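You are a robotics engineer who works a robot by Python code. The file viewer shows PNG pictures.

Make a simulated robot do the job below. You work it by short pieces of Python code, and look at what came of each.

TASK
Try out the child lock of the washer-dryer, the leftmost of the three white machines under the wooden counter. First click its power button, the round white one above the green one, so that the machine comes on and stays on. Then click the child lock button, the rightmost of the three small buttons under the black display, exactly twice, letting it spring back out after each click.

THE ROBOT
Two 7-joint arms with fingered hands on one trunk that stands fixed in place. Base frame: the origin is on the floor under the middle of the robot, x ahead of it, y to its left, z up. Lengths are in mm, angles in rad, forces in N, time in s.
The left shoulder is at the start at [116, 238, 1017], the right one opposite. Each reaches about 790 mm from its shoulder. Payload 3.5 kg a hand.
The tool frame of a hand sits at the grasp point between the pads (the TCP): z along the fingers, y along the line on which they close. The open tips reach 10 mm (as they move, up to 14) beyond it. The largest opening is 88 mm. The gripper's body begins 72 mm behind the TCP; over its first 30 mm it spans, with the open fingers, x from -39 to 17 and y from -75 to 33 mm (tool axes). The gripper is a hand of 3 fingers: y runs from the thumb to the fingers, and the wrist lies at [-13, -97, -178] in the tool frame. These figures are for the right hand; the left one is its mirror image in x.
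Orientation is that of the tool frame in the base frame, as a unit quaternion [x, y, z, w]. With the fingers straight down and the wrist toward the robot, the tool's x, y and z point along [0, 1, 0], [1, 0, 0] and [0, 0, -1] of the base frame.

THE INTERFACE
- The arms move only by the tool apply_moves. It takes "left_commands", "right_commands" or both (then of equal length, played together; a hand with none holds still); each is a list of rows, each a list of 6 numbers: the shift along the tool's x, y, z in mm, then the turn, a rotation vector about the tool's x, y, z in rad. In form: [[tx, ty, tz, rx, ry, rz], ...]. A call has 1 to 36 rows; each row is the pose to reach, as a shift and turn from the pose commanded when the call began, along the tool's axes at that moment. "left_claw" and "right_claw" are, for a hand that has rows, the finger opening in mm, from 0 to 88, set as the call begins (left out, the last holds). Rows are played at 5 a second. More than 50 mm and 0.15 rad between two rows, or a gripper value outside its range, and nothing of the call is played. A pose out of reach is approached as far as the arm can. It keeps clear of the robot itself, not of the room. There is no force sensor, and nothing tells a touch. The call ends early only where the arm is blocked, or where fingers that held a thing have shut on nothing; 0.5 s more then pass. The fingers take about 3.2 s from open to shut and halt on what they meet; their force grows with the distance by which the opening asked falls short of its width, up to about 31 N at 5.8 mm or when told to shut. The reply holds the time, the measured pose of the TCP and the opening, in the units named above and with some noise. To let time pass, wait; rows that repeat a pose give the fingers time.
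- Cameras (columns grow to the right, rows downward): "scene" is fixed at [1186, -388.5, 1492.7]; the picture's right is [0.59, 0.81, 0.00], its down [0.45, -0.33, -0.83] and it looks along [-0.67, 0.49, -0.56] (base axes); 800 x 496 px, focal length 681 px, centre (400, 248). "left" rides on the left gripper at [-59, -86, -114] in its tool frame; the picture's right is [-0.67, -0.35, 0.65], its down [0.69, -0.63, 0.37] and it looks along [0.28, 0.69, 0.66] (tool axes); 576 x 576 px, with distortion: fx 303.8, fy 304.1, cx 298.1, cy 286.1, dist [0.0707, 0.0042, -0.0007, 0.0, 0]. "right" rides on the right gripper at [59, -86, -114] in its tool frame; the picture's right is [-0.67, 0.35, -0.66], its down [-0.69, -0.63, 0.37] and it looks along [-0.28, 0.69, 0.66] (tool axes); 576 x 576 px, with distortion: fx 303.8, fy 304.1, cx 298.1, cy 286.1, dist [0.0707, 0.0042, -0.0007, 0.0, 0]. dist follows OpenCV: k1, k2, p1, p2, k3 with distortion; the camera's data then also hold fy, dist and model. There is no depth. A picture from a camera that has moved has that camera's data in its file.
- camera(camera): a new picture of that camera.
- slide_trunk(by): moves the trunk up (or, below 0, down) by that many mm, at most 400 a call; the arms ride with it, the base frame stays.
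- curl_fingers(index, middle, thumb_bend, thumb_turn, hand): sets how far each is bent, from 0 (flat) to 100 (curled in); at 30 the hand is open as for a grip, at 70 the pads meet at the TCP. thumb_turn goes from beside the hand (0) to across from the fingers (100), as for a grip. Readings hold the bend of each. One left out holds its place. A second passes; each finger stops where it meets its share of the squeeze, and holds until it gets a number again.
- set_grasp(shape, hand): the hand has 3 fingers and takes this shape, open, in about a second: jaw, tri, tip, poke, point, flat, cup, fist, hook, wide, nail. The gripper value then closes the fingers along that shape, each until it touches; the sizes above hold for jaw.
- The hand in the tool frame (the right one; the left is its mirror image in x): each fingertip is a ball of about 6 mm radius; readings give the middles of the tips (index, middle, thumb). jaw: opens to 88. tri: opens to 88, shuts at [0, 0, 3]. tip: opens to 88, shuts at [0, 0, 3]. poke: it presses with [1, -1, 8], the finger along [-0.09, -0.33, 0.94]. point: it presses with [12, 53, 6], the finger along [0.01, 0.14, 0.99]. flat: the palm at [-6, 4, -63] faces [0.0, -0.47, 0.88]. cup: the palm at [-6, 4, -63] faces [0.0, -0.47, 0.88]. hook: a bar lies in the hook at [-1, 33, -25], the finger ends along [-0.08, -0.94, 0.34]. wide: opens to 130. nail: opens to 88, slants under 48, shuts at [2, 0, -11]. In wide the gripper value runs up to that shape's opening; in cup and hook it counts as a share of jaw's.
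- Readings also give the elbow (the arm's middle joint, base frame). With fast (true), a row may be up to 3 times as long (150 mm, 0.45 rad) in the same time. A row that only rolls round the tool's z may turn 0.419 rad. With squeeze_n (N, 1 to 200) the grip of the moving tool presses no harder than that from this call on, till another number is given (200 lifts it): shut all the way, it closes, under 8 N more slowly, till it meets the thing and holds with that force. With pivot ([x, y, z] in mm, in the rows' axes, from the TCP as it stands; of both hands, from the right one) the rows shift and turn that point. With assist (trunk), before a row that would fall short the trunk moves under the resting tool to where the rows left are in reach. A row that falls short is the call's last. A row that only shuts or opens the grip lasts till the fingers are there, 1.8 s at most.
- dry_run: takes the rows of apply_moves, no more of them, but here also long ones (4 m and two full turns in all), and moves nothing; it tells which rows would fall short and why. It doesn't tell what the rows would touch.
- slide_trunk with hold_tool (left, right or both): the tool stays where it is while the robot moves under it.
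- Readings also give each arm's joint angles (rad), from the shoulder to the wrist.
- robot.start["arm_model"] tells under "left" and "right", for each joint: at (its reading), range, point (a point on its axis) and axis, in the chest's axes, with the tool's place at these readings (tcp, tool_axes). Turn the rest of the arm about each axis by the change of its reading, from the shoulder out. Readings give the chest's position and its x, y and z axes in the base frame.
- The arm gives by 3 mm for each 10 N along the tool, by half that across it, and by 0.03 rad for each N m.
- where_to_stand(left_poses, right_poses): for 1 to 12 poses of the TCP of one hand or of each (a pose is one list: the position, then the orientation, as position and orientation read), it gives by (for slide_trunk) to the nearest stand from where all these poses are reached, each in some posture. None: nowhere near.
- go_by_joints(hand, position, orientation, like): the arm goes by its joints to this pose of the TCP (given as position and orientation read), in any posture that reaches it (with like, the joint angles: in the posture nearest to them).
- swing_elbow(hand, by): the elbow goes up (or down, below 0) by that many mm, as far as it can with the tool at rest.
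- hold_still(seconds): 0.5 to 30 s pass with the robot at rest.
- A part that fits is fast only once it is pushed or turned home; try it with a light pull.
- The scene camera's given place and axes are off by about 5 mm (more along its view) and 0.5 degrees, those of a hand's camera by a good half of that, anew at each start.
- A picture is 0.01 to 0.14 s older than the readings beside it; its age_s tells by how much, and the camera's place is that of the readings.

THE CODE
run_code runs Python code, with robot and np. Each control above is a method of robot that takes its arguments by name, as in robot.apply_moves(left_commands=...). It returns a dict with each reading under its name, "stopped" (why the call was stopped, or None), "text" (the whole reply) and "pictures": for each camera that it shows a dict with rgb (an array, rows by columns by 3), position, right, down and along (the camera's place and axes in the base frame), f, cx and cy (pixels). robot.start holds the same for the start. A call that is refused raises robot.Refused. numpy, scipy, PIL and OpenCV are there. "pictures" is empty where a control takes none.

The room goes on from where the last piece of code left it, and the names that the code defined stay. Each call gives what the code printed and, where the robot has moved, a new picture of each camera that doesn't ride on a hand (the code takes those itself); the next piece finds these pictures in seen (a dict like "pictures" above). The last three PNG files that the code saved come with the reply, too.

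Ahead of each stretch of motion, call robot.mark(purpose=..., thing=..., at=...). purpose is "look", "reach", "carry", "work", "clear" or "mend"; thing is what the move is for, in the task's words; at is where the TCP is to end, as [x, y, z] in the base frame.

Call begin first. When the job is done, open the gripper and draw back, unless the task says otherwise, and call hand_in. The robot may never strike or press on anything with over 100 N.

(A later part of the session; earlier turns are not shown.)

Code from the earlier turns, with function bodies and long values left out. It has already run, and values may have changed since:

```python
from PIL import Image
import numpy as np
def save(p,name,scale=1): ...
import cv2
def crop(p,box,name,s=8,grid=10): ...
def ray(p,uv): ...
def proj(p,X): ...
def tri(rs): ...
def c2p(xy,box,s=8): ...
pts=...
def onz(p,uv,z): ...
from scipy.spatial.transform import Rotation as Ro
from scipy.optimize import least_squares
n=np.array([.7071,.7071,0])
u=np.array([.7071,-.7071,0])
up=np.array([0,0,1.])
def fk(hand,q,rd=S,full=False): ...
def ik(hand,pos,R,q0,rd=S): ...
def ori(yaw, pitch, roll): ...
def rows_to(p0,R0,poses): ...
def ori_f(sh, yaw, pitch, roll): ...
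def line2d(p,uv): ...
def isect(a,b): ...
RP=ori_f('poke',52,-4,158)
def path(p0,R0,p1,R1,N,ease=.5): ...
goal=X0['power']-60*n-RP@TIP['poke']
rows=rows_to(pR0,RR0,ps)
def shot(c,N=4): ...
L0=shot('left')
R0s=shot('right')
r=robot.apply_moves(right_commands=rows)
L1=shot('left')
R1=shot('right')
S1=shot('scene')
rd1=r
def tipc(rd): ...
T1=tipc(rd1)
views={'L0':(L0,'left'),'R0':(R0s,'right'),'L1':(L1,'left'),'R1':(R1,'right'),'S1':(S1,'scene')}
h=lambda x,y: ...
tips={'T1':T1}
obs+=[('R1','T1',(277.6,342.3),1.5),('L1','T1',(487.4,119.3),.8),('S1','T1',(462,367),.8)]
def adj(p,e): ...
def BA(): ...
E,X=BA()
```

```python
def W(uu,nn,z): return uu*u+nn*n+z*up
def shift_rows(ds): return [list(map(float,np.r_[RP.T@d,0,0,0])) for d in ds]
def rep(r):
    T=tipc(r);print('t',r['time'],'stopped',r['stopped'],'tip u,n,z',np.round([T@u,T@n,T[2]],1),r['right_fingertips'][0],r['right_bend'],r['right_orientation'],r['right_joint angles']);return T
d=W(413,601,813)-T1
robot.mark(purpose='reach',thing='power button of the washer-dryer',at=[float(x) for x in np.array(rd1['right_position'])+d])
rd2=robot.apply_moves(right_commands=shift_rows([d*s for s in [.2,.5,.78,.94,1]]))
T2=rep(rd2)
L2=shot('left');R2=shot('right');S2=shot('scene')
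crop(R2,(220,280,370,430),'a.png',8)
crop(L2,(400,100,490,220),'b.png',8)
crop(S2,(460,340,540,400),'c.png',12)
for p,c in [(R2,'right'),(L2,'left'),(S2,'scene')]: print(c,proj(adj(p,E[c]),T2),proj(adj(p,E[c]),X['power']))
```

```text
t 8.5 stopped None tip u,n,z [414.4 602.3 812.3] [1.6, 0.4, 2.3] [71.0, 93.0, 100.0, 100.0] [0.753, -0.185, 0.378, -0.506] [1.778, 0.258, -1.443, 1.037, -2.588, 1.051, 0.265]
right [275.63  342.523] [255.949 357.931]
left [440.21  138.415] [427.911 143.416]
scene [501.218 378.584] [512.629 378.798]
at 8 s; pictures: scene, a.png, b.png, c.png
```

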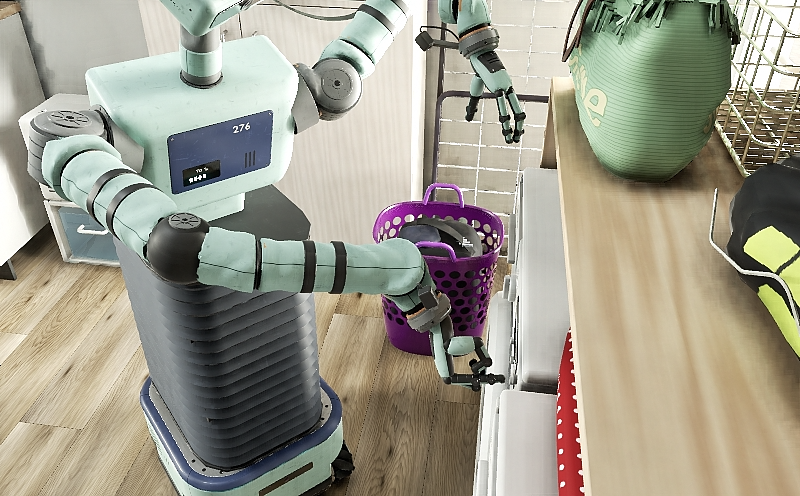

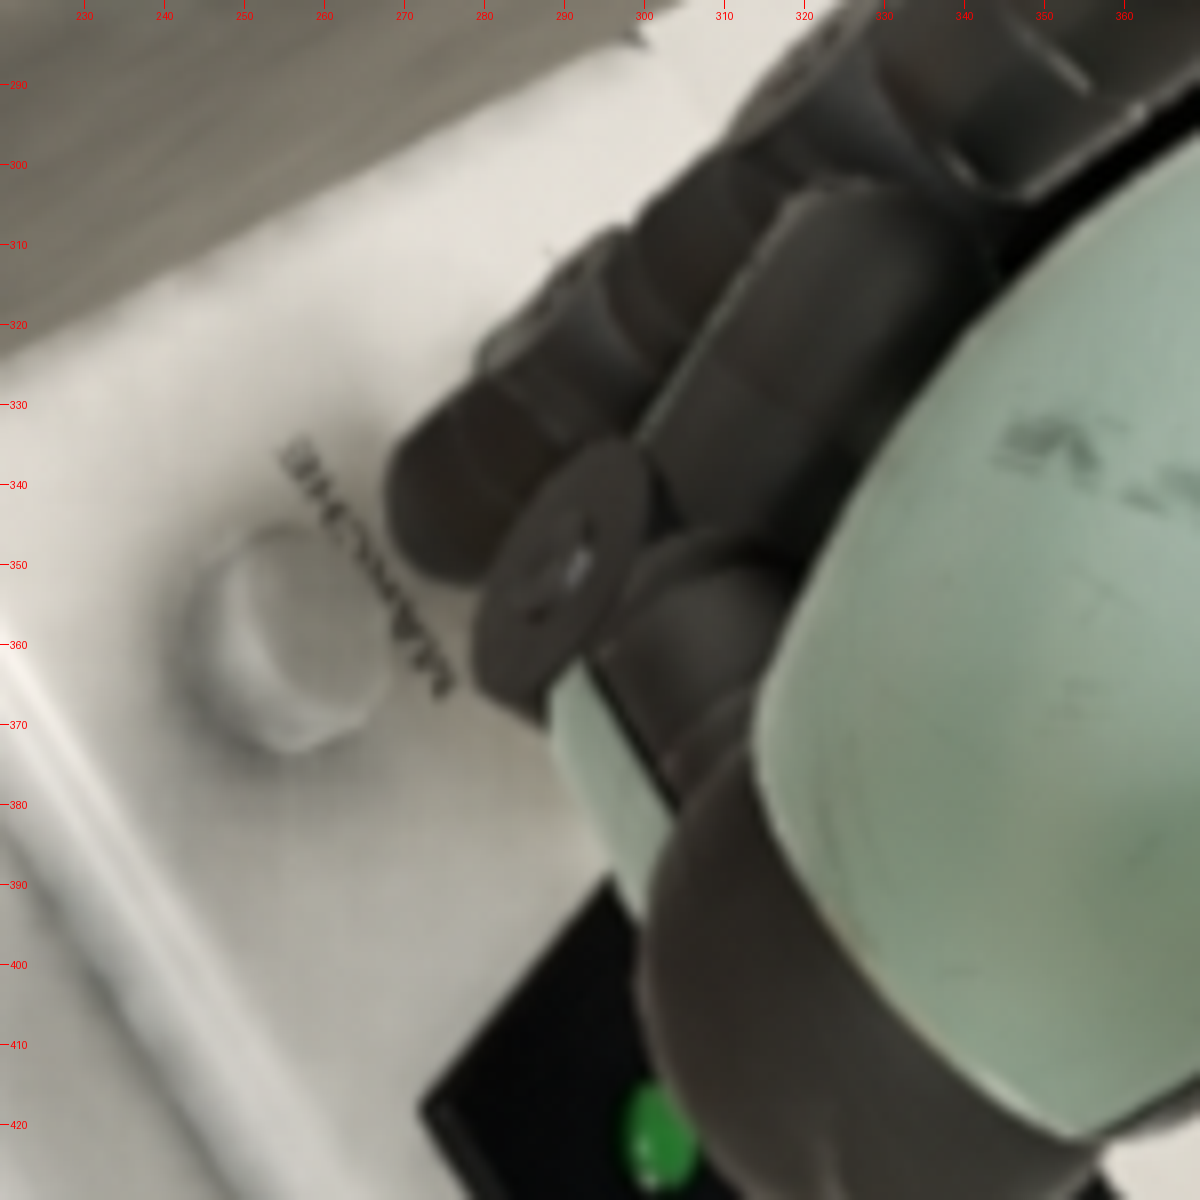

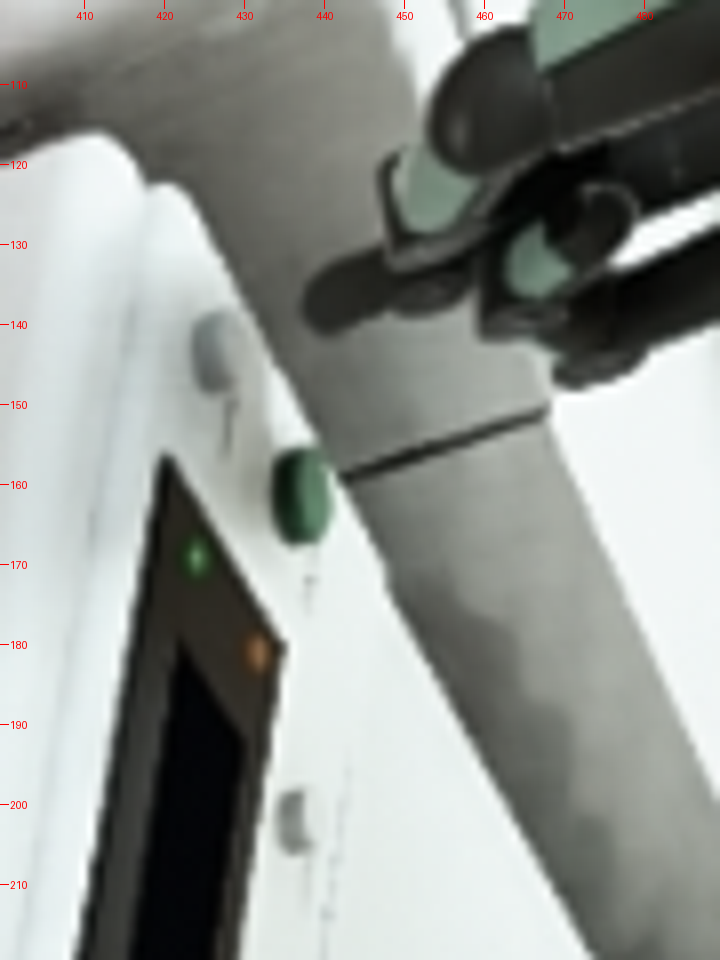

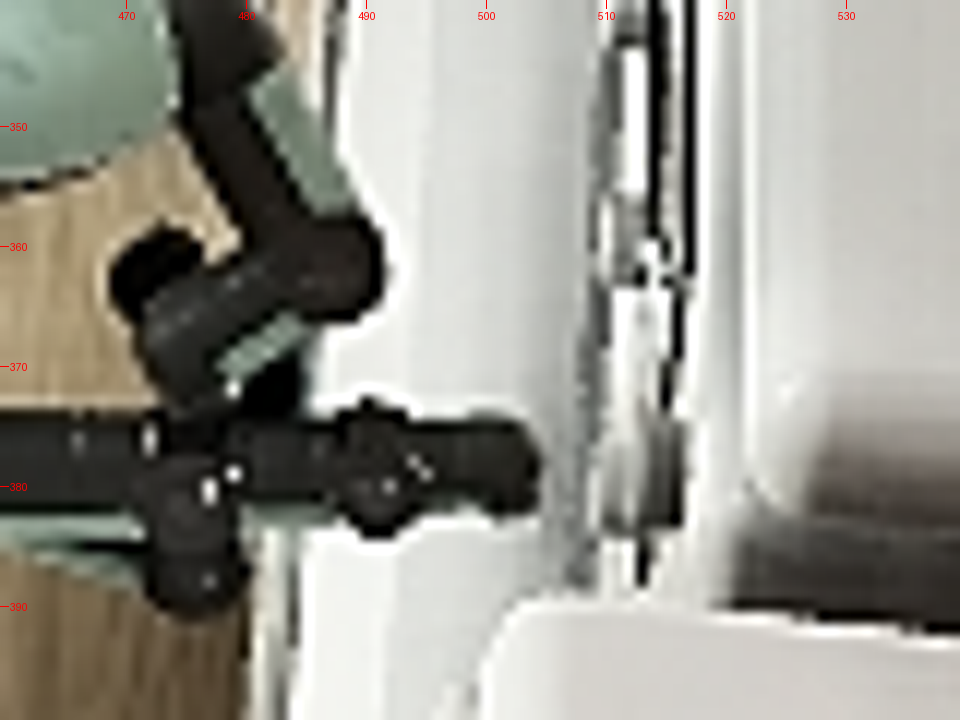

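```python
views.update({'L2':(L2,'left'),'R2':(R2,'right'),'S2':(S2,'scene')});tips['T2']=T2
obs+=[('R2','power',(258.7,357),.6),('R2','dTR',(271.5,417.8),.6),('R2','gled',(302.4,421.5),.7),('L2','T2',(441.7,136.6),.8),('S2','T2',(500.7,378.4),.8),
('L2','dTR',c2p((165,452),(400,100)),.5),('L2','oled',c2p((258,653),(400,100)),.5),('L2','gled',c2p((197,558),(400,100)),.5)]
E,X=BA()
pw=X['power'];lat=(pw-T2)-((pw-T2)@n)*n;print('lateral',lat@u,lat[2],'gap',(pw-T2)@n-6)
assert np.linalg.norm(lat)<4
robot.mark(purpose='work',thing='power button of the washer-dryer',at=[float(x) for x in np.array(rd2['right_position'])+lat+16*n])
rd3=robot.apply_moves(right_commands=shift_rows([lat*.7+5*n,lat+9.5*n,lat+13*n,lat+16*n]))
T3=rep(rd3)
L3=shot('left',2);R3=shot('right',2);S3=shot('scene',2)
crop(R3,(220,280,370,430),'a.png',8)
crop(L3,(390,110,480,280),'b.png',8)
crop(S3,(460,340,540,400),'c.png',12)
```

```text
cost 15.837335880454658 {'left': array([ 1.013,  1.147, -0.662, -0.003,  0.002, -0.001]), 'right': array([ 1.   ,  0.319,  4.601, -0.002,  0.005,  0.003]), 'scene': array([ 1.187, -0.99 ,  0.19 ,  0.003,  0.004,  0.   ])}
[('R2', 'power', [-1.3, 0.5])]
T1 [675.6  98.1 820.4] u,n 408.3 547.0
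T2 [718.8 132.4 812.4] u,n 414.6 601.9
dBL [607.  272.5 766. ] u,n 236.5 621.8
dBR [712.3 166.7 766. ] u,n 385.8 621.5
dTR [712.5 166.9 822.3] u,n 385.8 621.8
f1 [ 736.  -223.4    0.2] u,n 678.4 362.4
f2 [ 584.1 -132.3    0. ] u,n 506.6 319.5
f3 [1024.  -369.9   -0.1] u,n 985.6 462.5
f4 [ 646.8 -269.7    0.1] u,n 648.0 266.6
gled [701.7 174.2 808.5] u,n 373.0 619.4
green [728.7 144.6 773. ] u,n 413.0 617.5
inBR [690.1 186.4 779. ] u,n 356.2 619.8
lock [689.1 185.5 752. ] u,n 356.1 618.4
nb1 [752.8  92.8 717.6] u,n 466.7 597.9
nb2 [766.   79.1 830.7] u,n 485.7 597.6
oled [701.7 174.  780.8] u,n 373.1 619.2
power [729.1 144.9 812.1] u,n 413.1 617.9
lateral -1.2819572698769879 -0.23044577242626474 gap 9.626470706336029
t 9.7 stopped None tip u,n,z [412.  616.5 812.6] [1.7, 0.9, 3.2] [71.0, 93.0, 100.0, 100.0] [0.754, -0.185, 0.377, -0.505] [1.817, 0.194, -1.491, 0.911, -2.489, 0.99, 0.244]
at 10 s; pictures: scene, a.png, b.png, c.png
```

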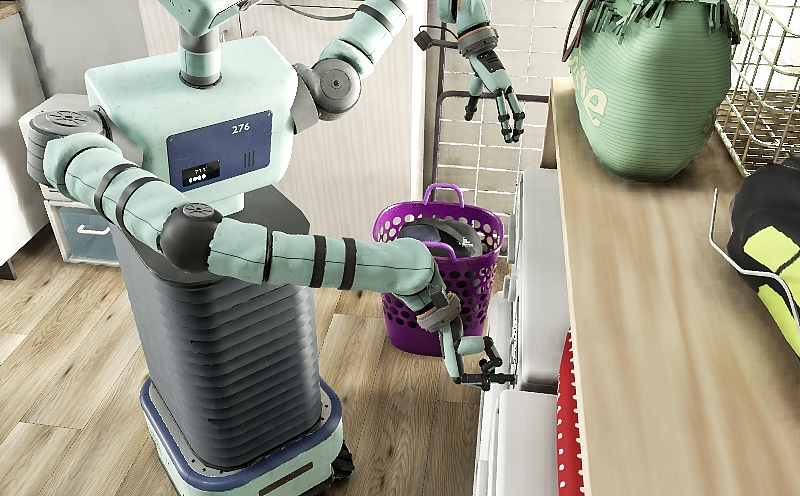

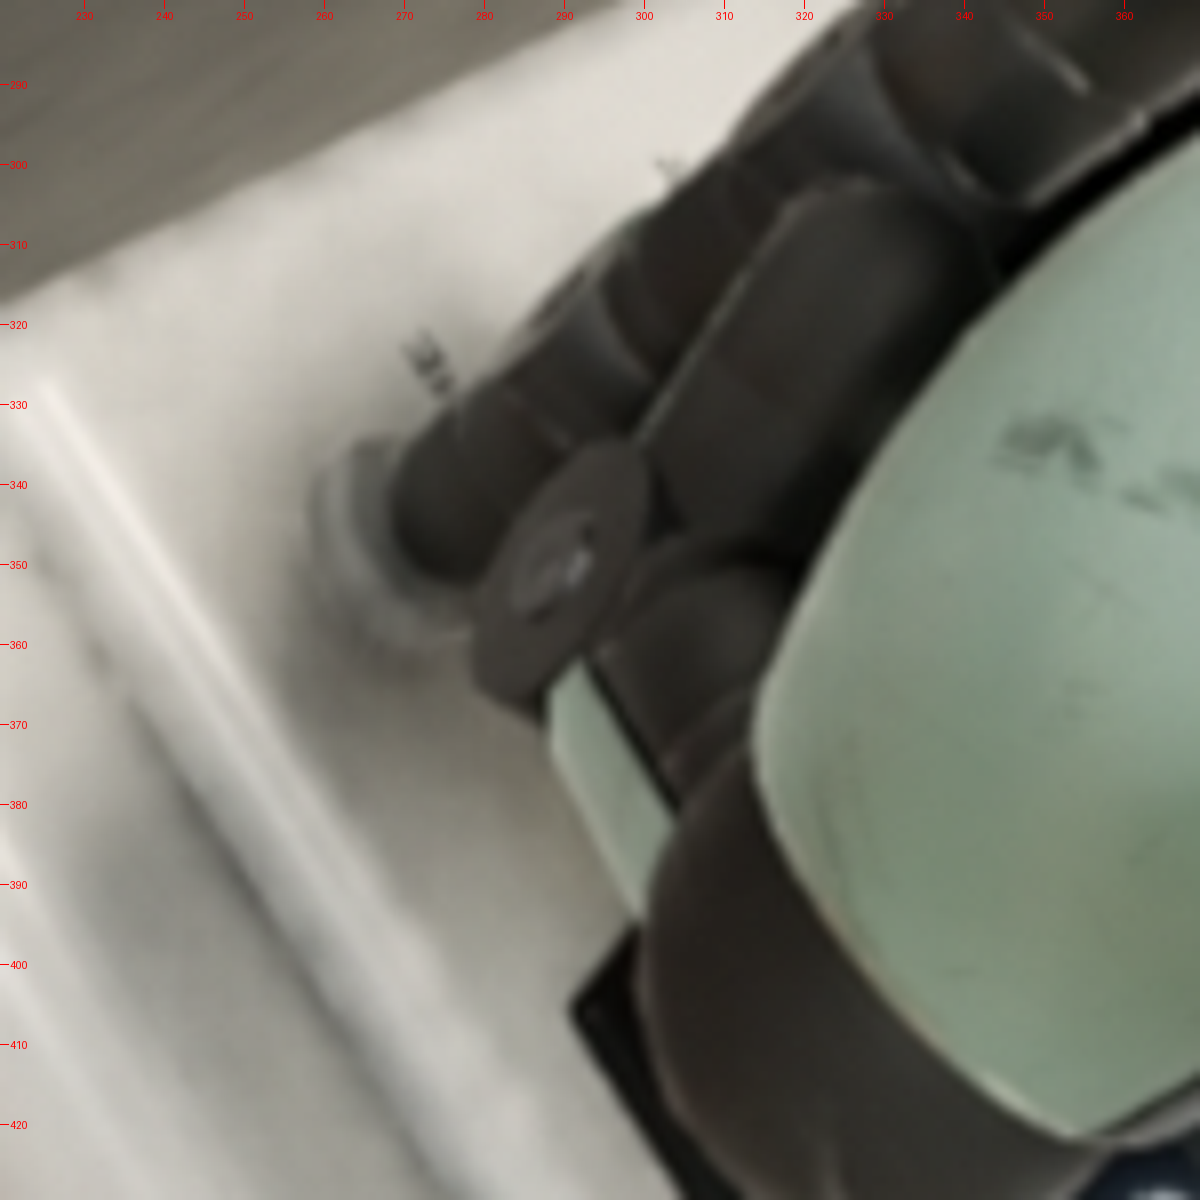

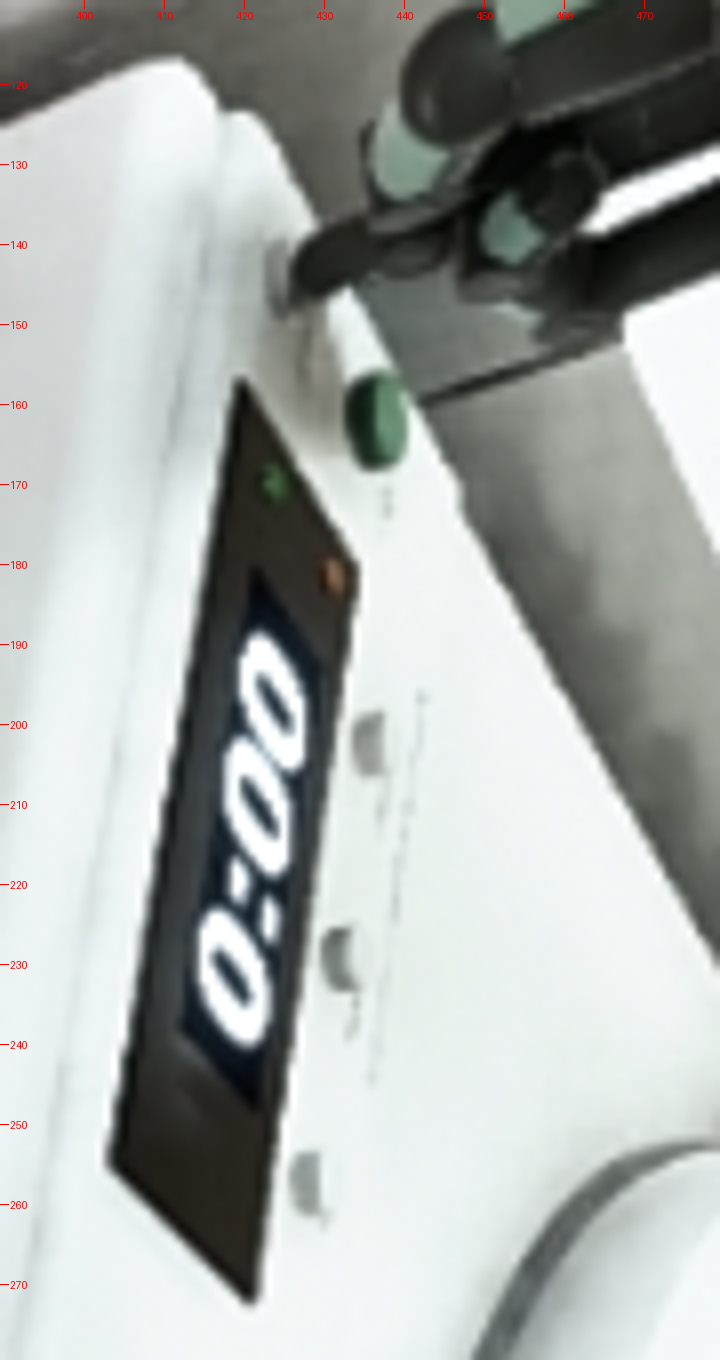

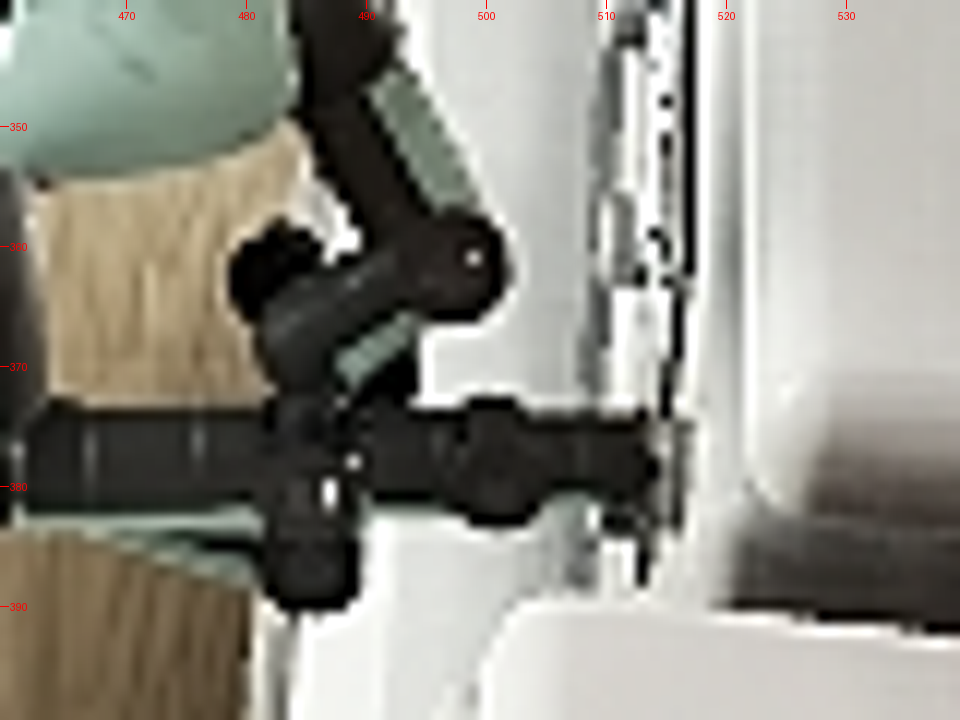

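```python
C3=T2+lat+16*n   # commanded tip centre
lk=X['lock']
way=[W(413.1,612,812.1),W(413,603,812),W(408,596,807),W(396,593,794),W(381,592,778),W(367,594,763.5),W(358.5,598,754.5),W(lk@u,602.3,lk[2])]
rows=shift_rows([w-C3 for w in way])
print(robot.dry_run(right_commands=rows+shift_rows([W(lk@u,622,lk[2])-C3]))['text'])
robot.mark(purpose='reach',thing='child lock button of the washer-dryer',at=[float(x) for x in way[-1]-RP@np.array([1.6,.4,2.3])])
rd4=robot.apply_moves(right_commands=rows)
T4=rep(rd4)
L4=shot('left');R4=shot('right');S4=shot('scene')
crop(R4,(150,280,330,500),'a.png',6)
crop(L4,(390,110,480,280),'b.png',8)
crop(S4,(460,340,540,400),'c.png',12)
for p,c in [(R4,'right'),(L4,'left'),(S4,'scene')]: print(c,proj(adj(p,E[c]),T4),proj(adj(p,E[c]),X['lock']))
```

```text
every row is in reach
right fingertips at the last pose, as now bent (base frame): [[692.0, 189.0, 752.0], [653.0, 170.0, 760.0], [666.0, 165.0, 763.0]]
t 11.7 stopped None tip u,n,z [356.1 602.5 752.6] [2.4, 0.1, 3.0] [71.0, 93.0, 100.0, 100.0] [0.754, -0.184, 0.378, -0.505] [1.763, 0.103, -1.614, 0.972, -2.641, 0.993, 0.506]
right [273.808 339.67 ] [253.55  352.243]
left [448.204 199.241] [436.674 202.136]
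scene [498.999 379.473] [509.572 380.949]
at 12 s; pictures: scene, a.png, b.png, c.png
```

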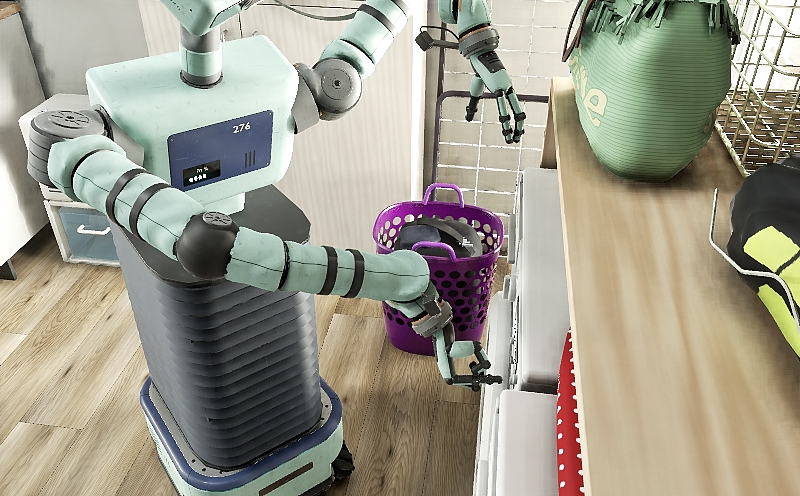

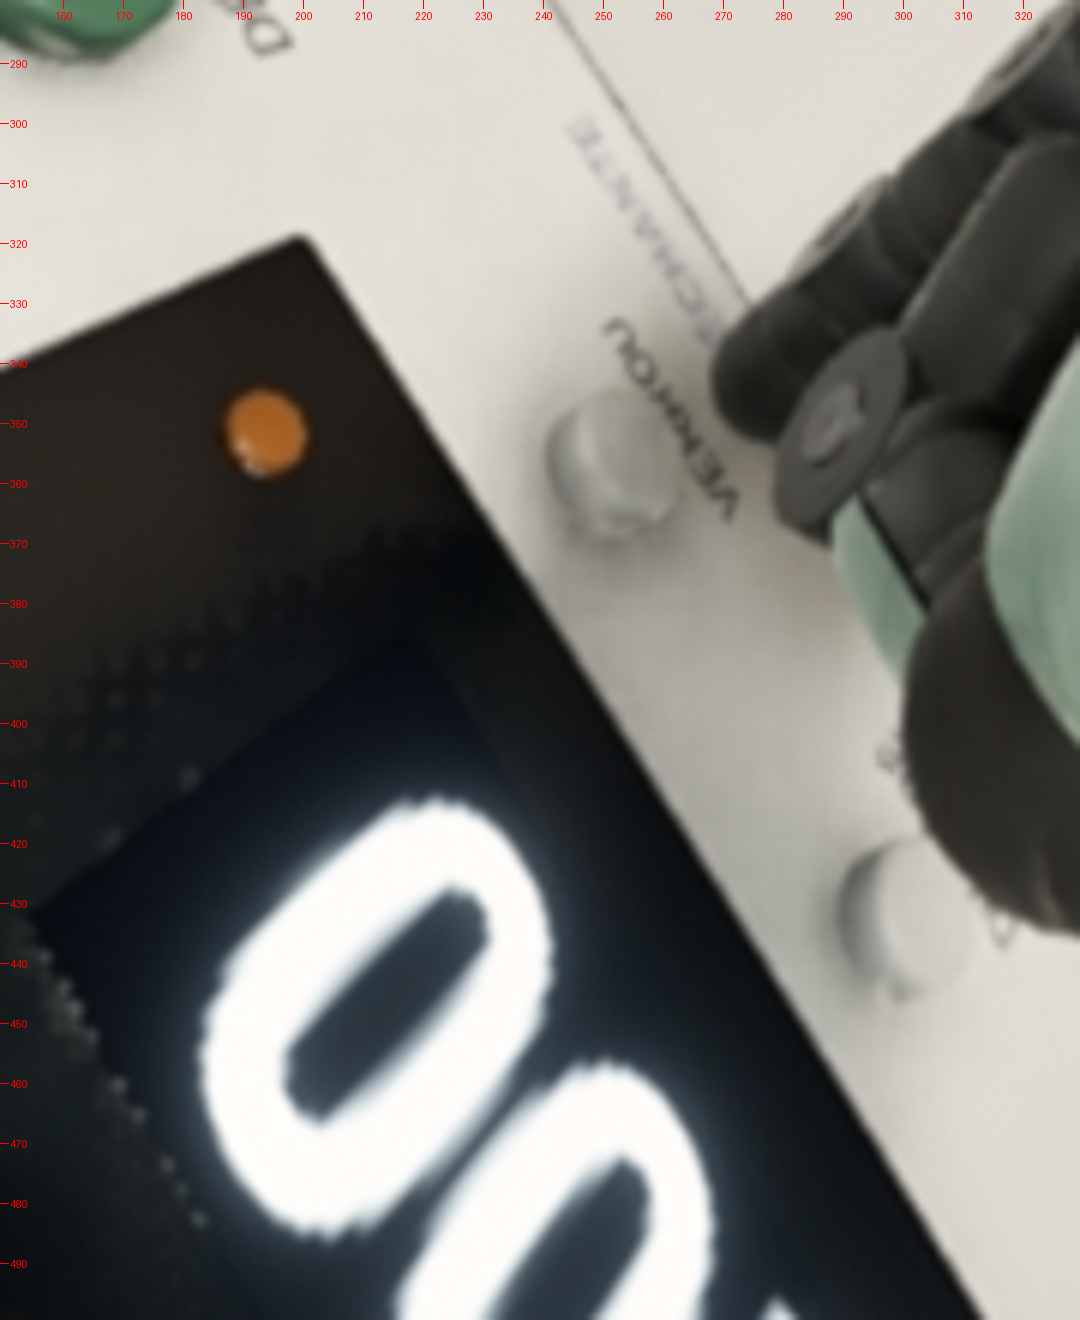

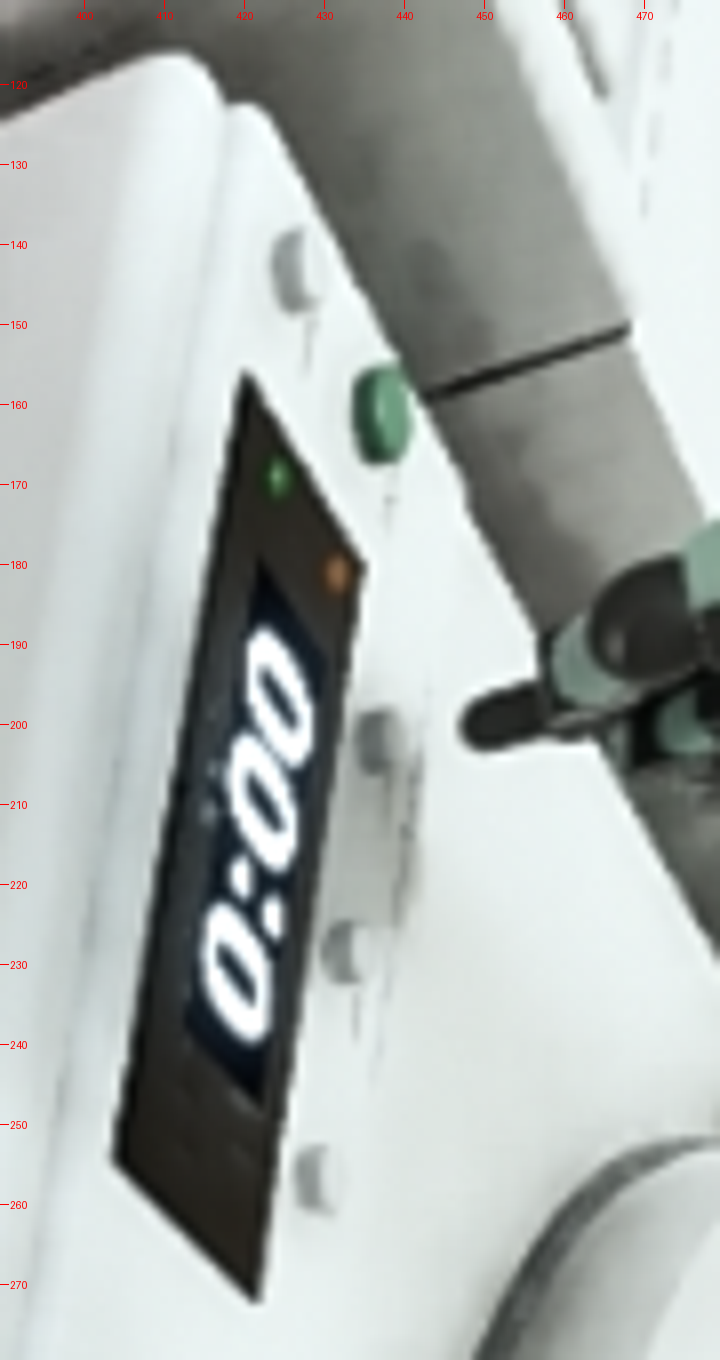

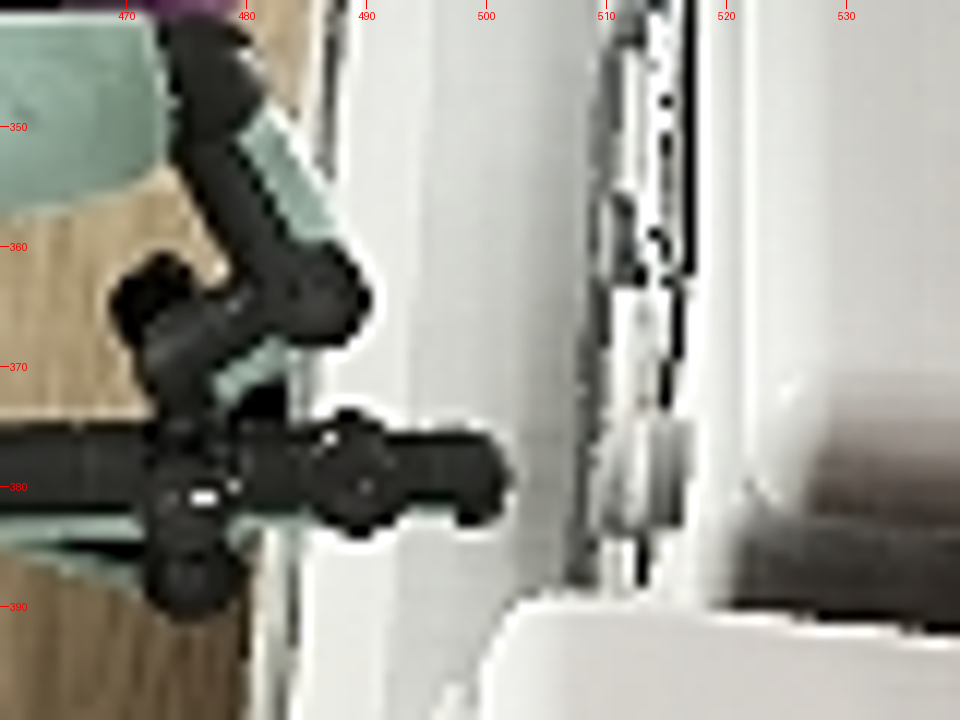

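```python
lat=1.2*u-0.2*up;D=17.5
robot.mark(purpose='work',thing='child lock button of the washer-dryer, first click',at=[float(x) for x in np.array(rd4['right_position'])+lat+D*n])
rd5=robot.apply_moves(right_commands=shift_rows([lat*.7+5.5*n,lat+10.5*n,lat+14.5*n,lat+D*n]))
T5=rep(rd5)
L5=shot('left',2);R5=shot('right',2);S5=shot('scene',2)
crop(R5,(150,280,330,500),'a.png',6)
crop(L5,(390,110,480,280),'b.png',8)
crop(S5,(460,340,540,400),'c.png',12)
```

```text
t 12.9 stopped None tip u,n,z [356.8 615.8 749.9] [1.7, 0.9, 3.1] [71.0, 93.0, 100.0, 100.0] [0.754, -0.186, 0.378, -0.504] [1.758, 0.03, -1.59, 0.813, -2.569, 0.942, 0.419]
at 13 s; pictures: scene, a.png, b.png, c.png
```

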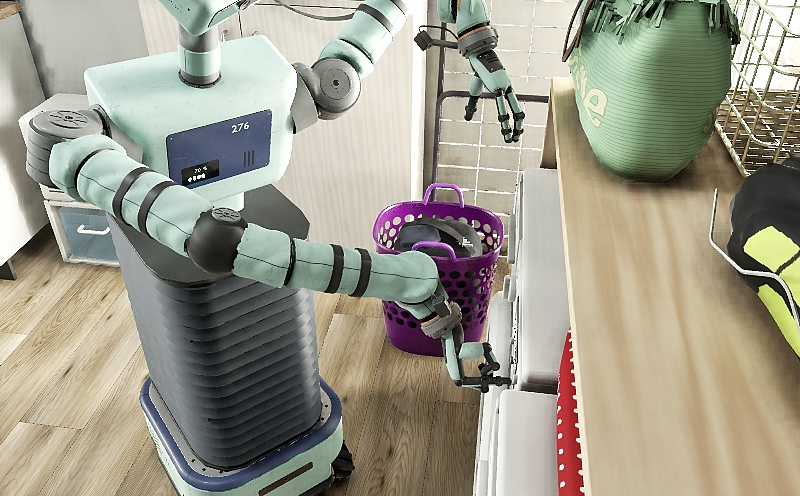

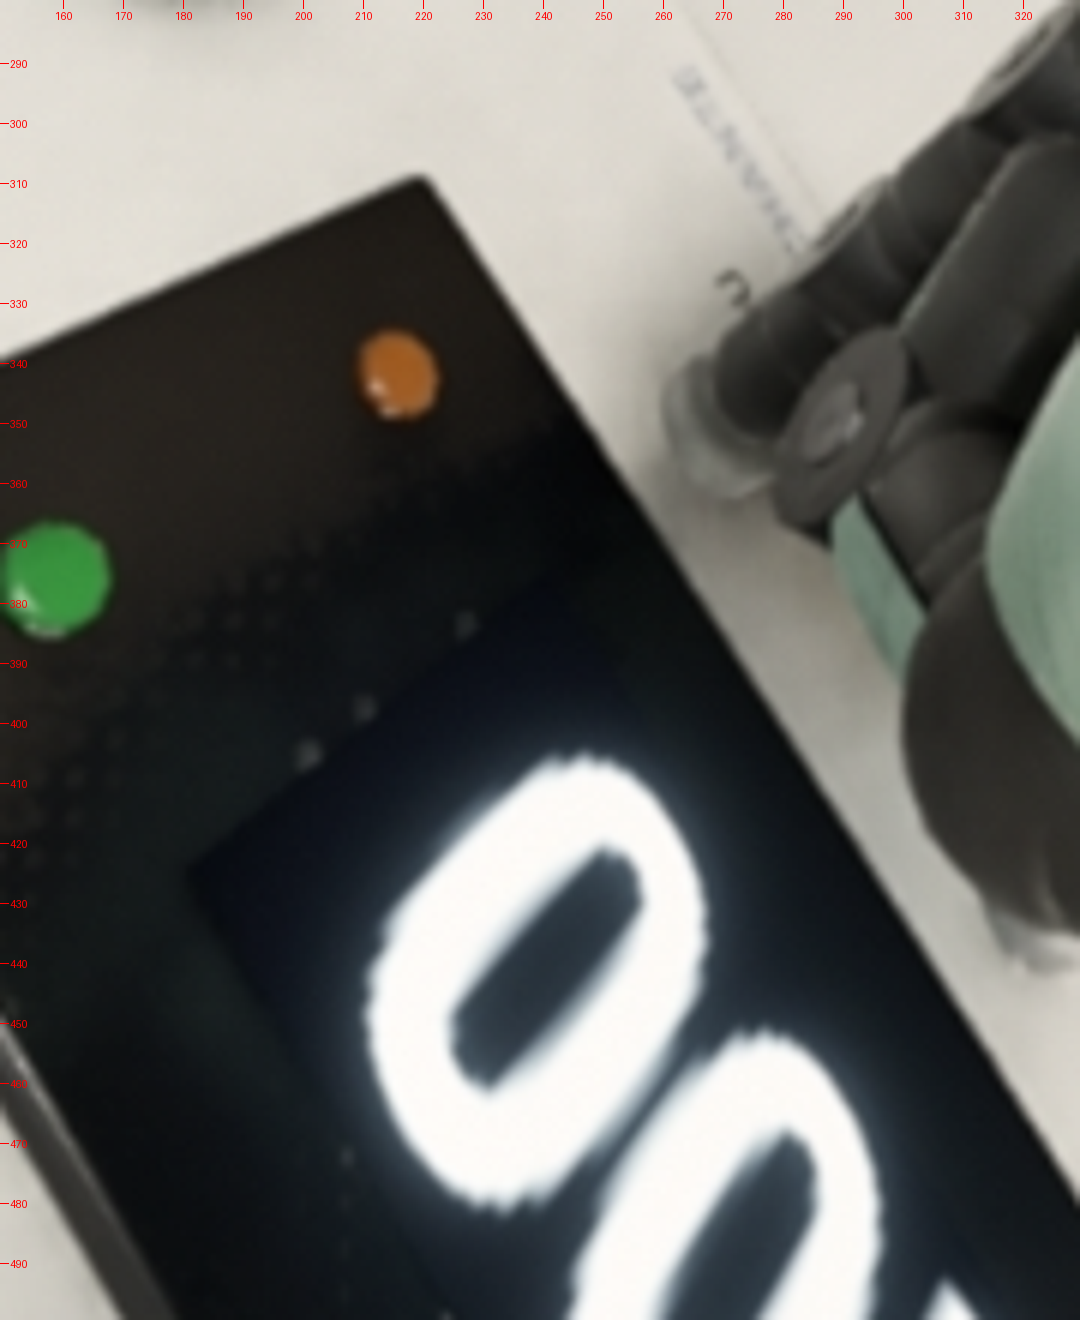

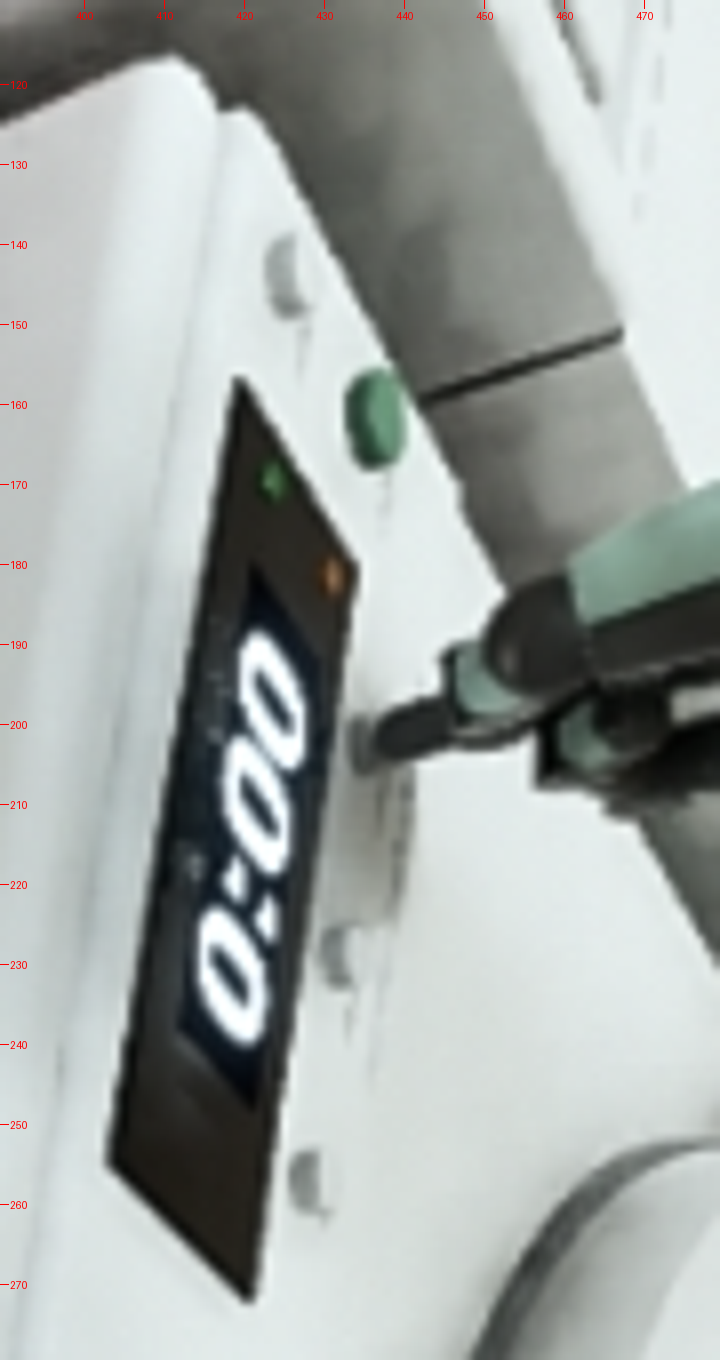

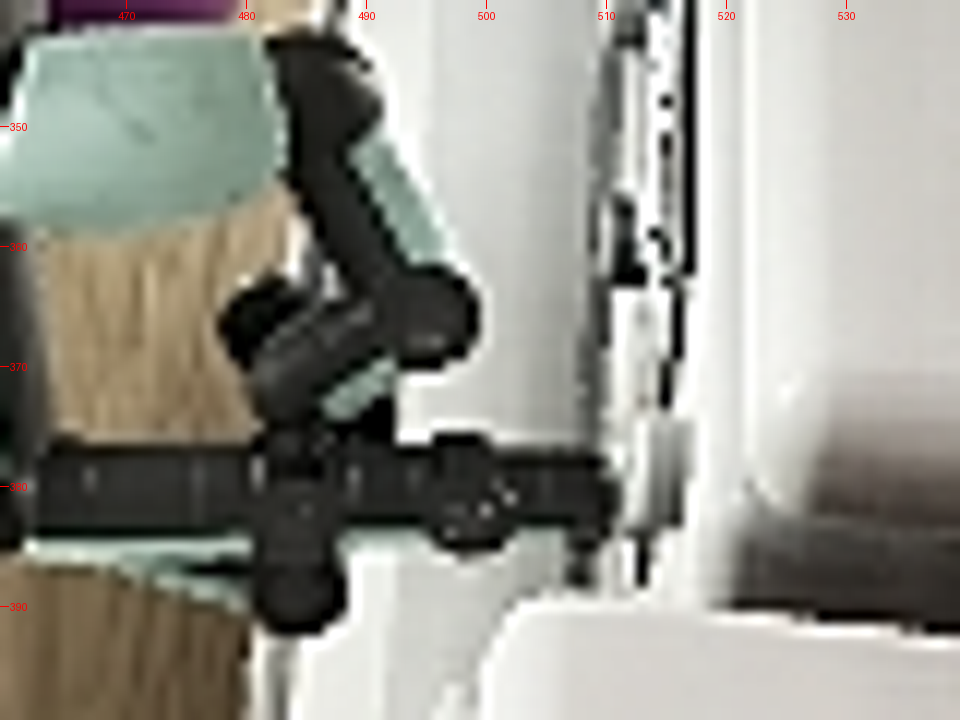

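```python
def enh(p,box,s=14):
    g=p['rgb'][box[1]:box[3],box[0]:box[2]].astype(float).mean(2)
    g=cv2.resize(g,None,fx=s,fy=s,interpolation=cv2.INTER_CUBIC)
    g=g+1.2*(g-cv2.GaussianBlur(g,(0,0),2.5*s))
    return np.clip((g-30)/(215-30)*255,0,255).astype(np.uint8)
R5=shot('right',6)
A=np.vstack([np.hstack([enh(R2,(235,337,279,381)),enh(R3,(250,325,294,369))]),np.hstack([enh(R4,(230,335,274,379)),enh(R5,(250,328,294,372))])])
Image.fromarray(A).save('a.png')
S5=shot('scene',6)
B=np.hstack([cv2.resize(p['rgb'][350:395,495:522],None,fx=12,fy=12,interpolation=cv2.INTER_CUBIC) for p in [S1,S3,S4,S5]]);Image.fromarray(B).save('b.png')
for r in [rd2,rd3,rd4,rd5]:
    p=np.array(r['right_position']);print(np.round([p@u,p@n,p[2]],1),r['chest position'],r['left_position'])
for p,uv in [(R4,(193,351)),(R5,(216,342)),(R1,(263,406))]: print(p['rgb'][uv[1]-1:uv[1]+2,uv[0]-1:uv[0]+2].mean((0,1)))
C=adj(R5,E['right']);print('px per mm along n',proj(C,X['lock']+n)-proj(C,X['lock']),'unpressed face would be at',proj(C,X['lock']),'oled',proj(C,X['oled']),'dBR',proj(C,X['dBR']))
C=adj(R4,E['right']);print('R4 face',proj(C,X['lock']),'oled',proj(C,X['oled']),'dBR',proj(C,X['dBR']))
```

```text
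[412.5 600.2 812.5] [65.3, 3.0, 1024.6] [448.7, 336.0, 1035.5]
[409.8 613.6 813.4] [64.0, 1.4, 1024.4] [448.3, 335.5, 1034.2]
[353.6 599.6 752.4] [64.5, 2.6, 1025.3] [450.1, 336.9, 1033.2]
[354.6 613.  750.7] [61.6, -0.2, 1025.5] [448.3, 335.4, 1034.1]
[166.222  96.889  34.889]
[155.333  89.667  33.667]
[158.778  93.889  38.333]
px per mm along n [-1.38   0.836] unpressed face would be at [277.364 349.409] oled [218.747 344.547] dBR [222.086 310.509]
R4 face [253.55  352.243] oled [193.611 348.333] dBR [199.428 315.496]
at 13 s; pictures: a.png, b.png
```

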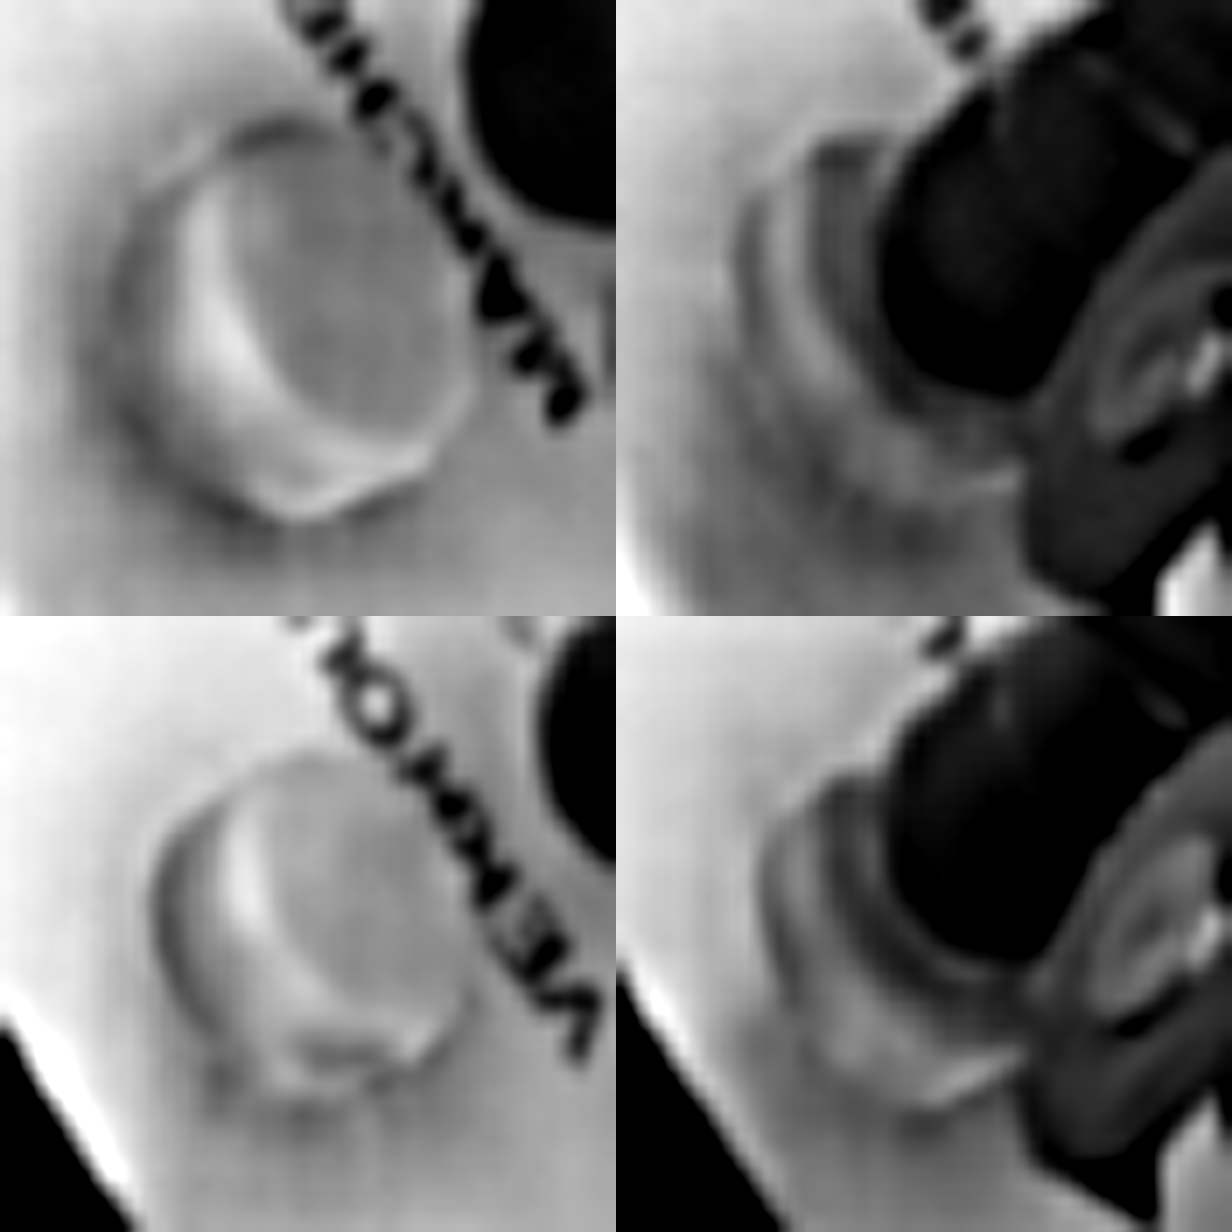

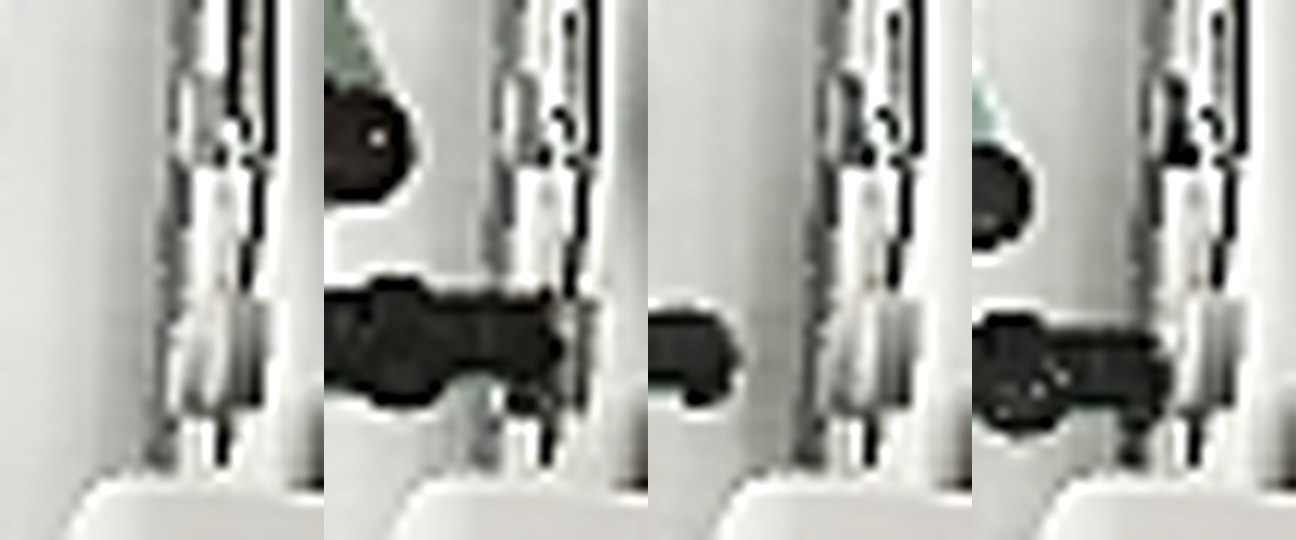

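```python
robot.mark(purpose='work',thing='child lock button of the washer-dryer, let it spring back',at=[float(x) for x in np.array(rd4['right_position'])+lat+(D-14)*n])
rd6=robot.apply_moves(right_commands=shift_rows([-5*n,-11*n,-14*n-0.5*u+0.7*up]))
T6=rep(rd6)
L6=shot('left',2);R6=shot('right',4);S6=shot('scene',2)
crop(R6,(110,280,330,500),'a.png',5)
Image.fromarray(np.hstack([enh(R4,(230,335,274,379)),enh(R6,(234,333,278,377))])).save('b.png')
crop(L6,(390,110,480,280),'c.png',6)
```

```text
t 13.9 stopped None tip u,n,z [357.6 607.2 753.3] [2.1, -0.4, 2.7] [71.0, 93.0, 100.0, 100.0] [0.754, -0.184, 0.378, -0.505] [1.765, 0.089, -1.607, 0.935, -2.62, 0.979, 0.482]
at 14 s; pictures: scene, a.png, b.png, c.png
```

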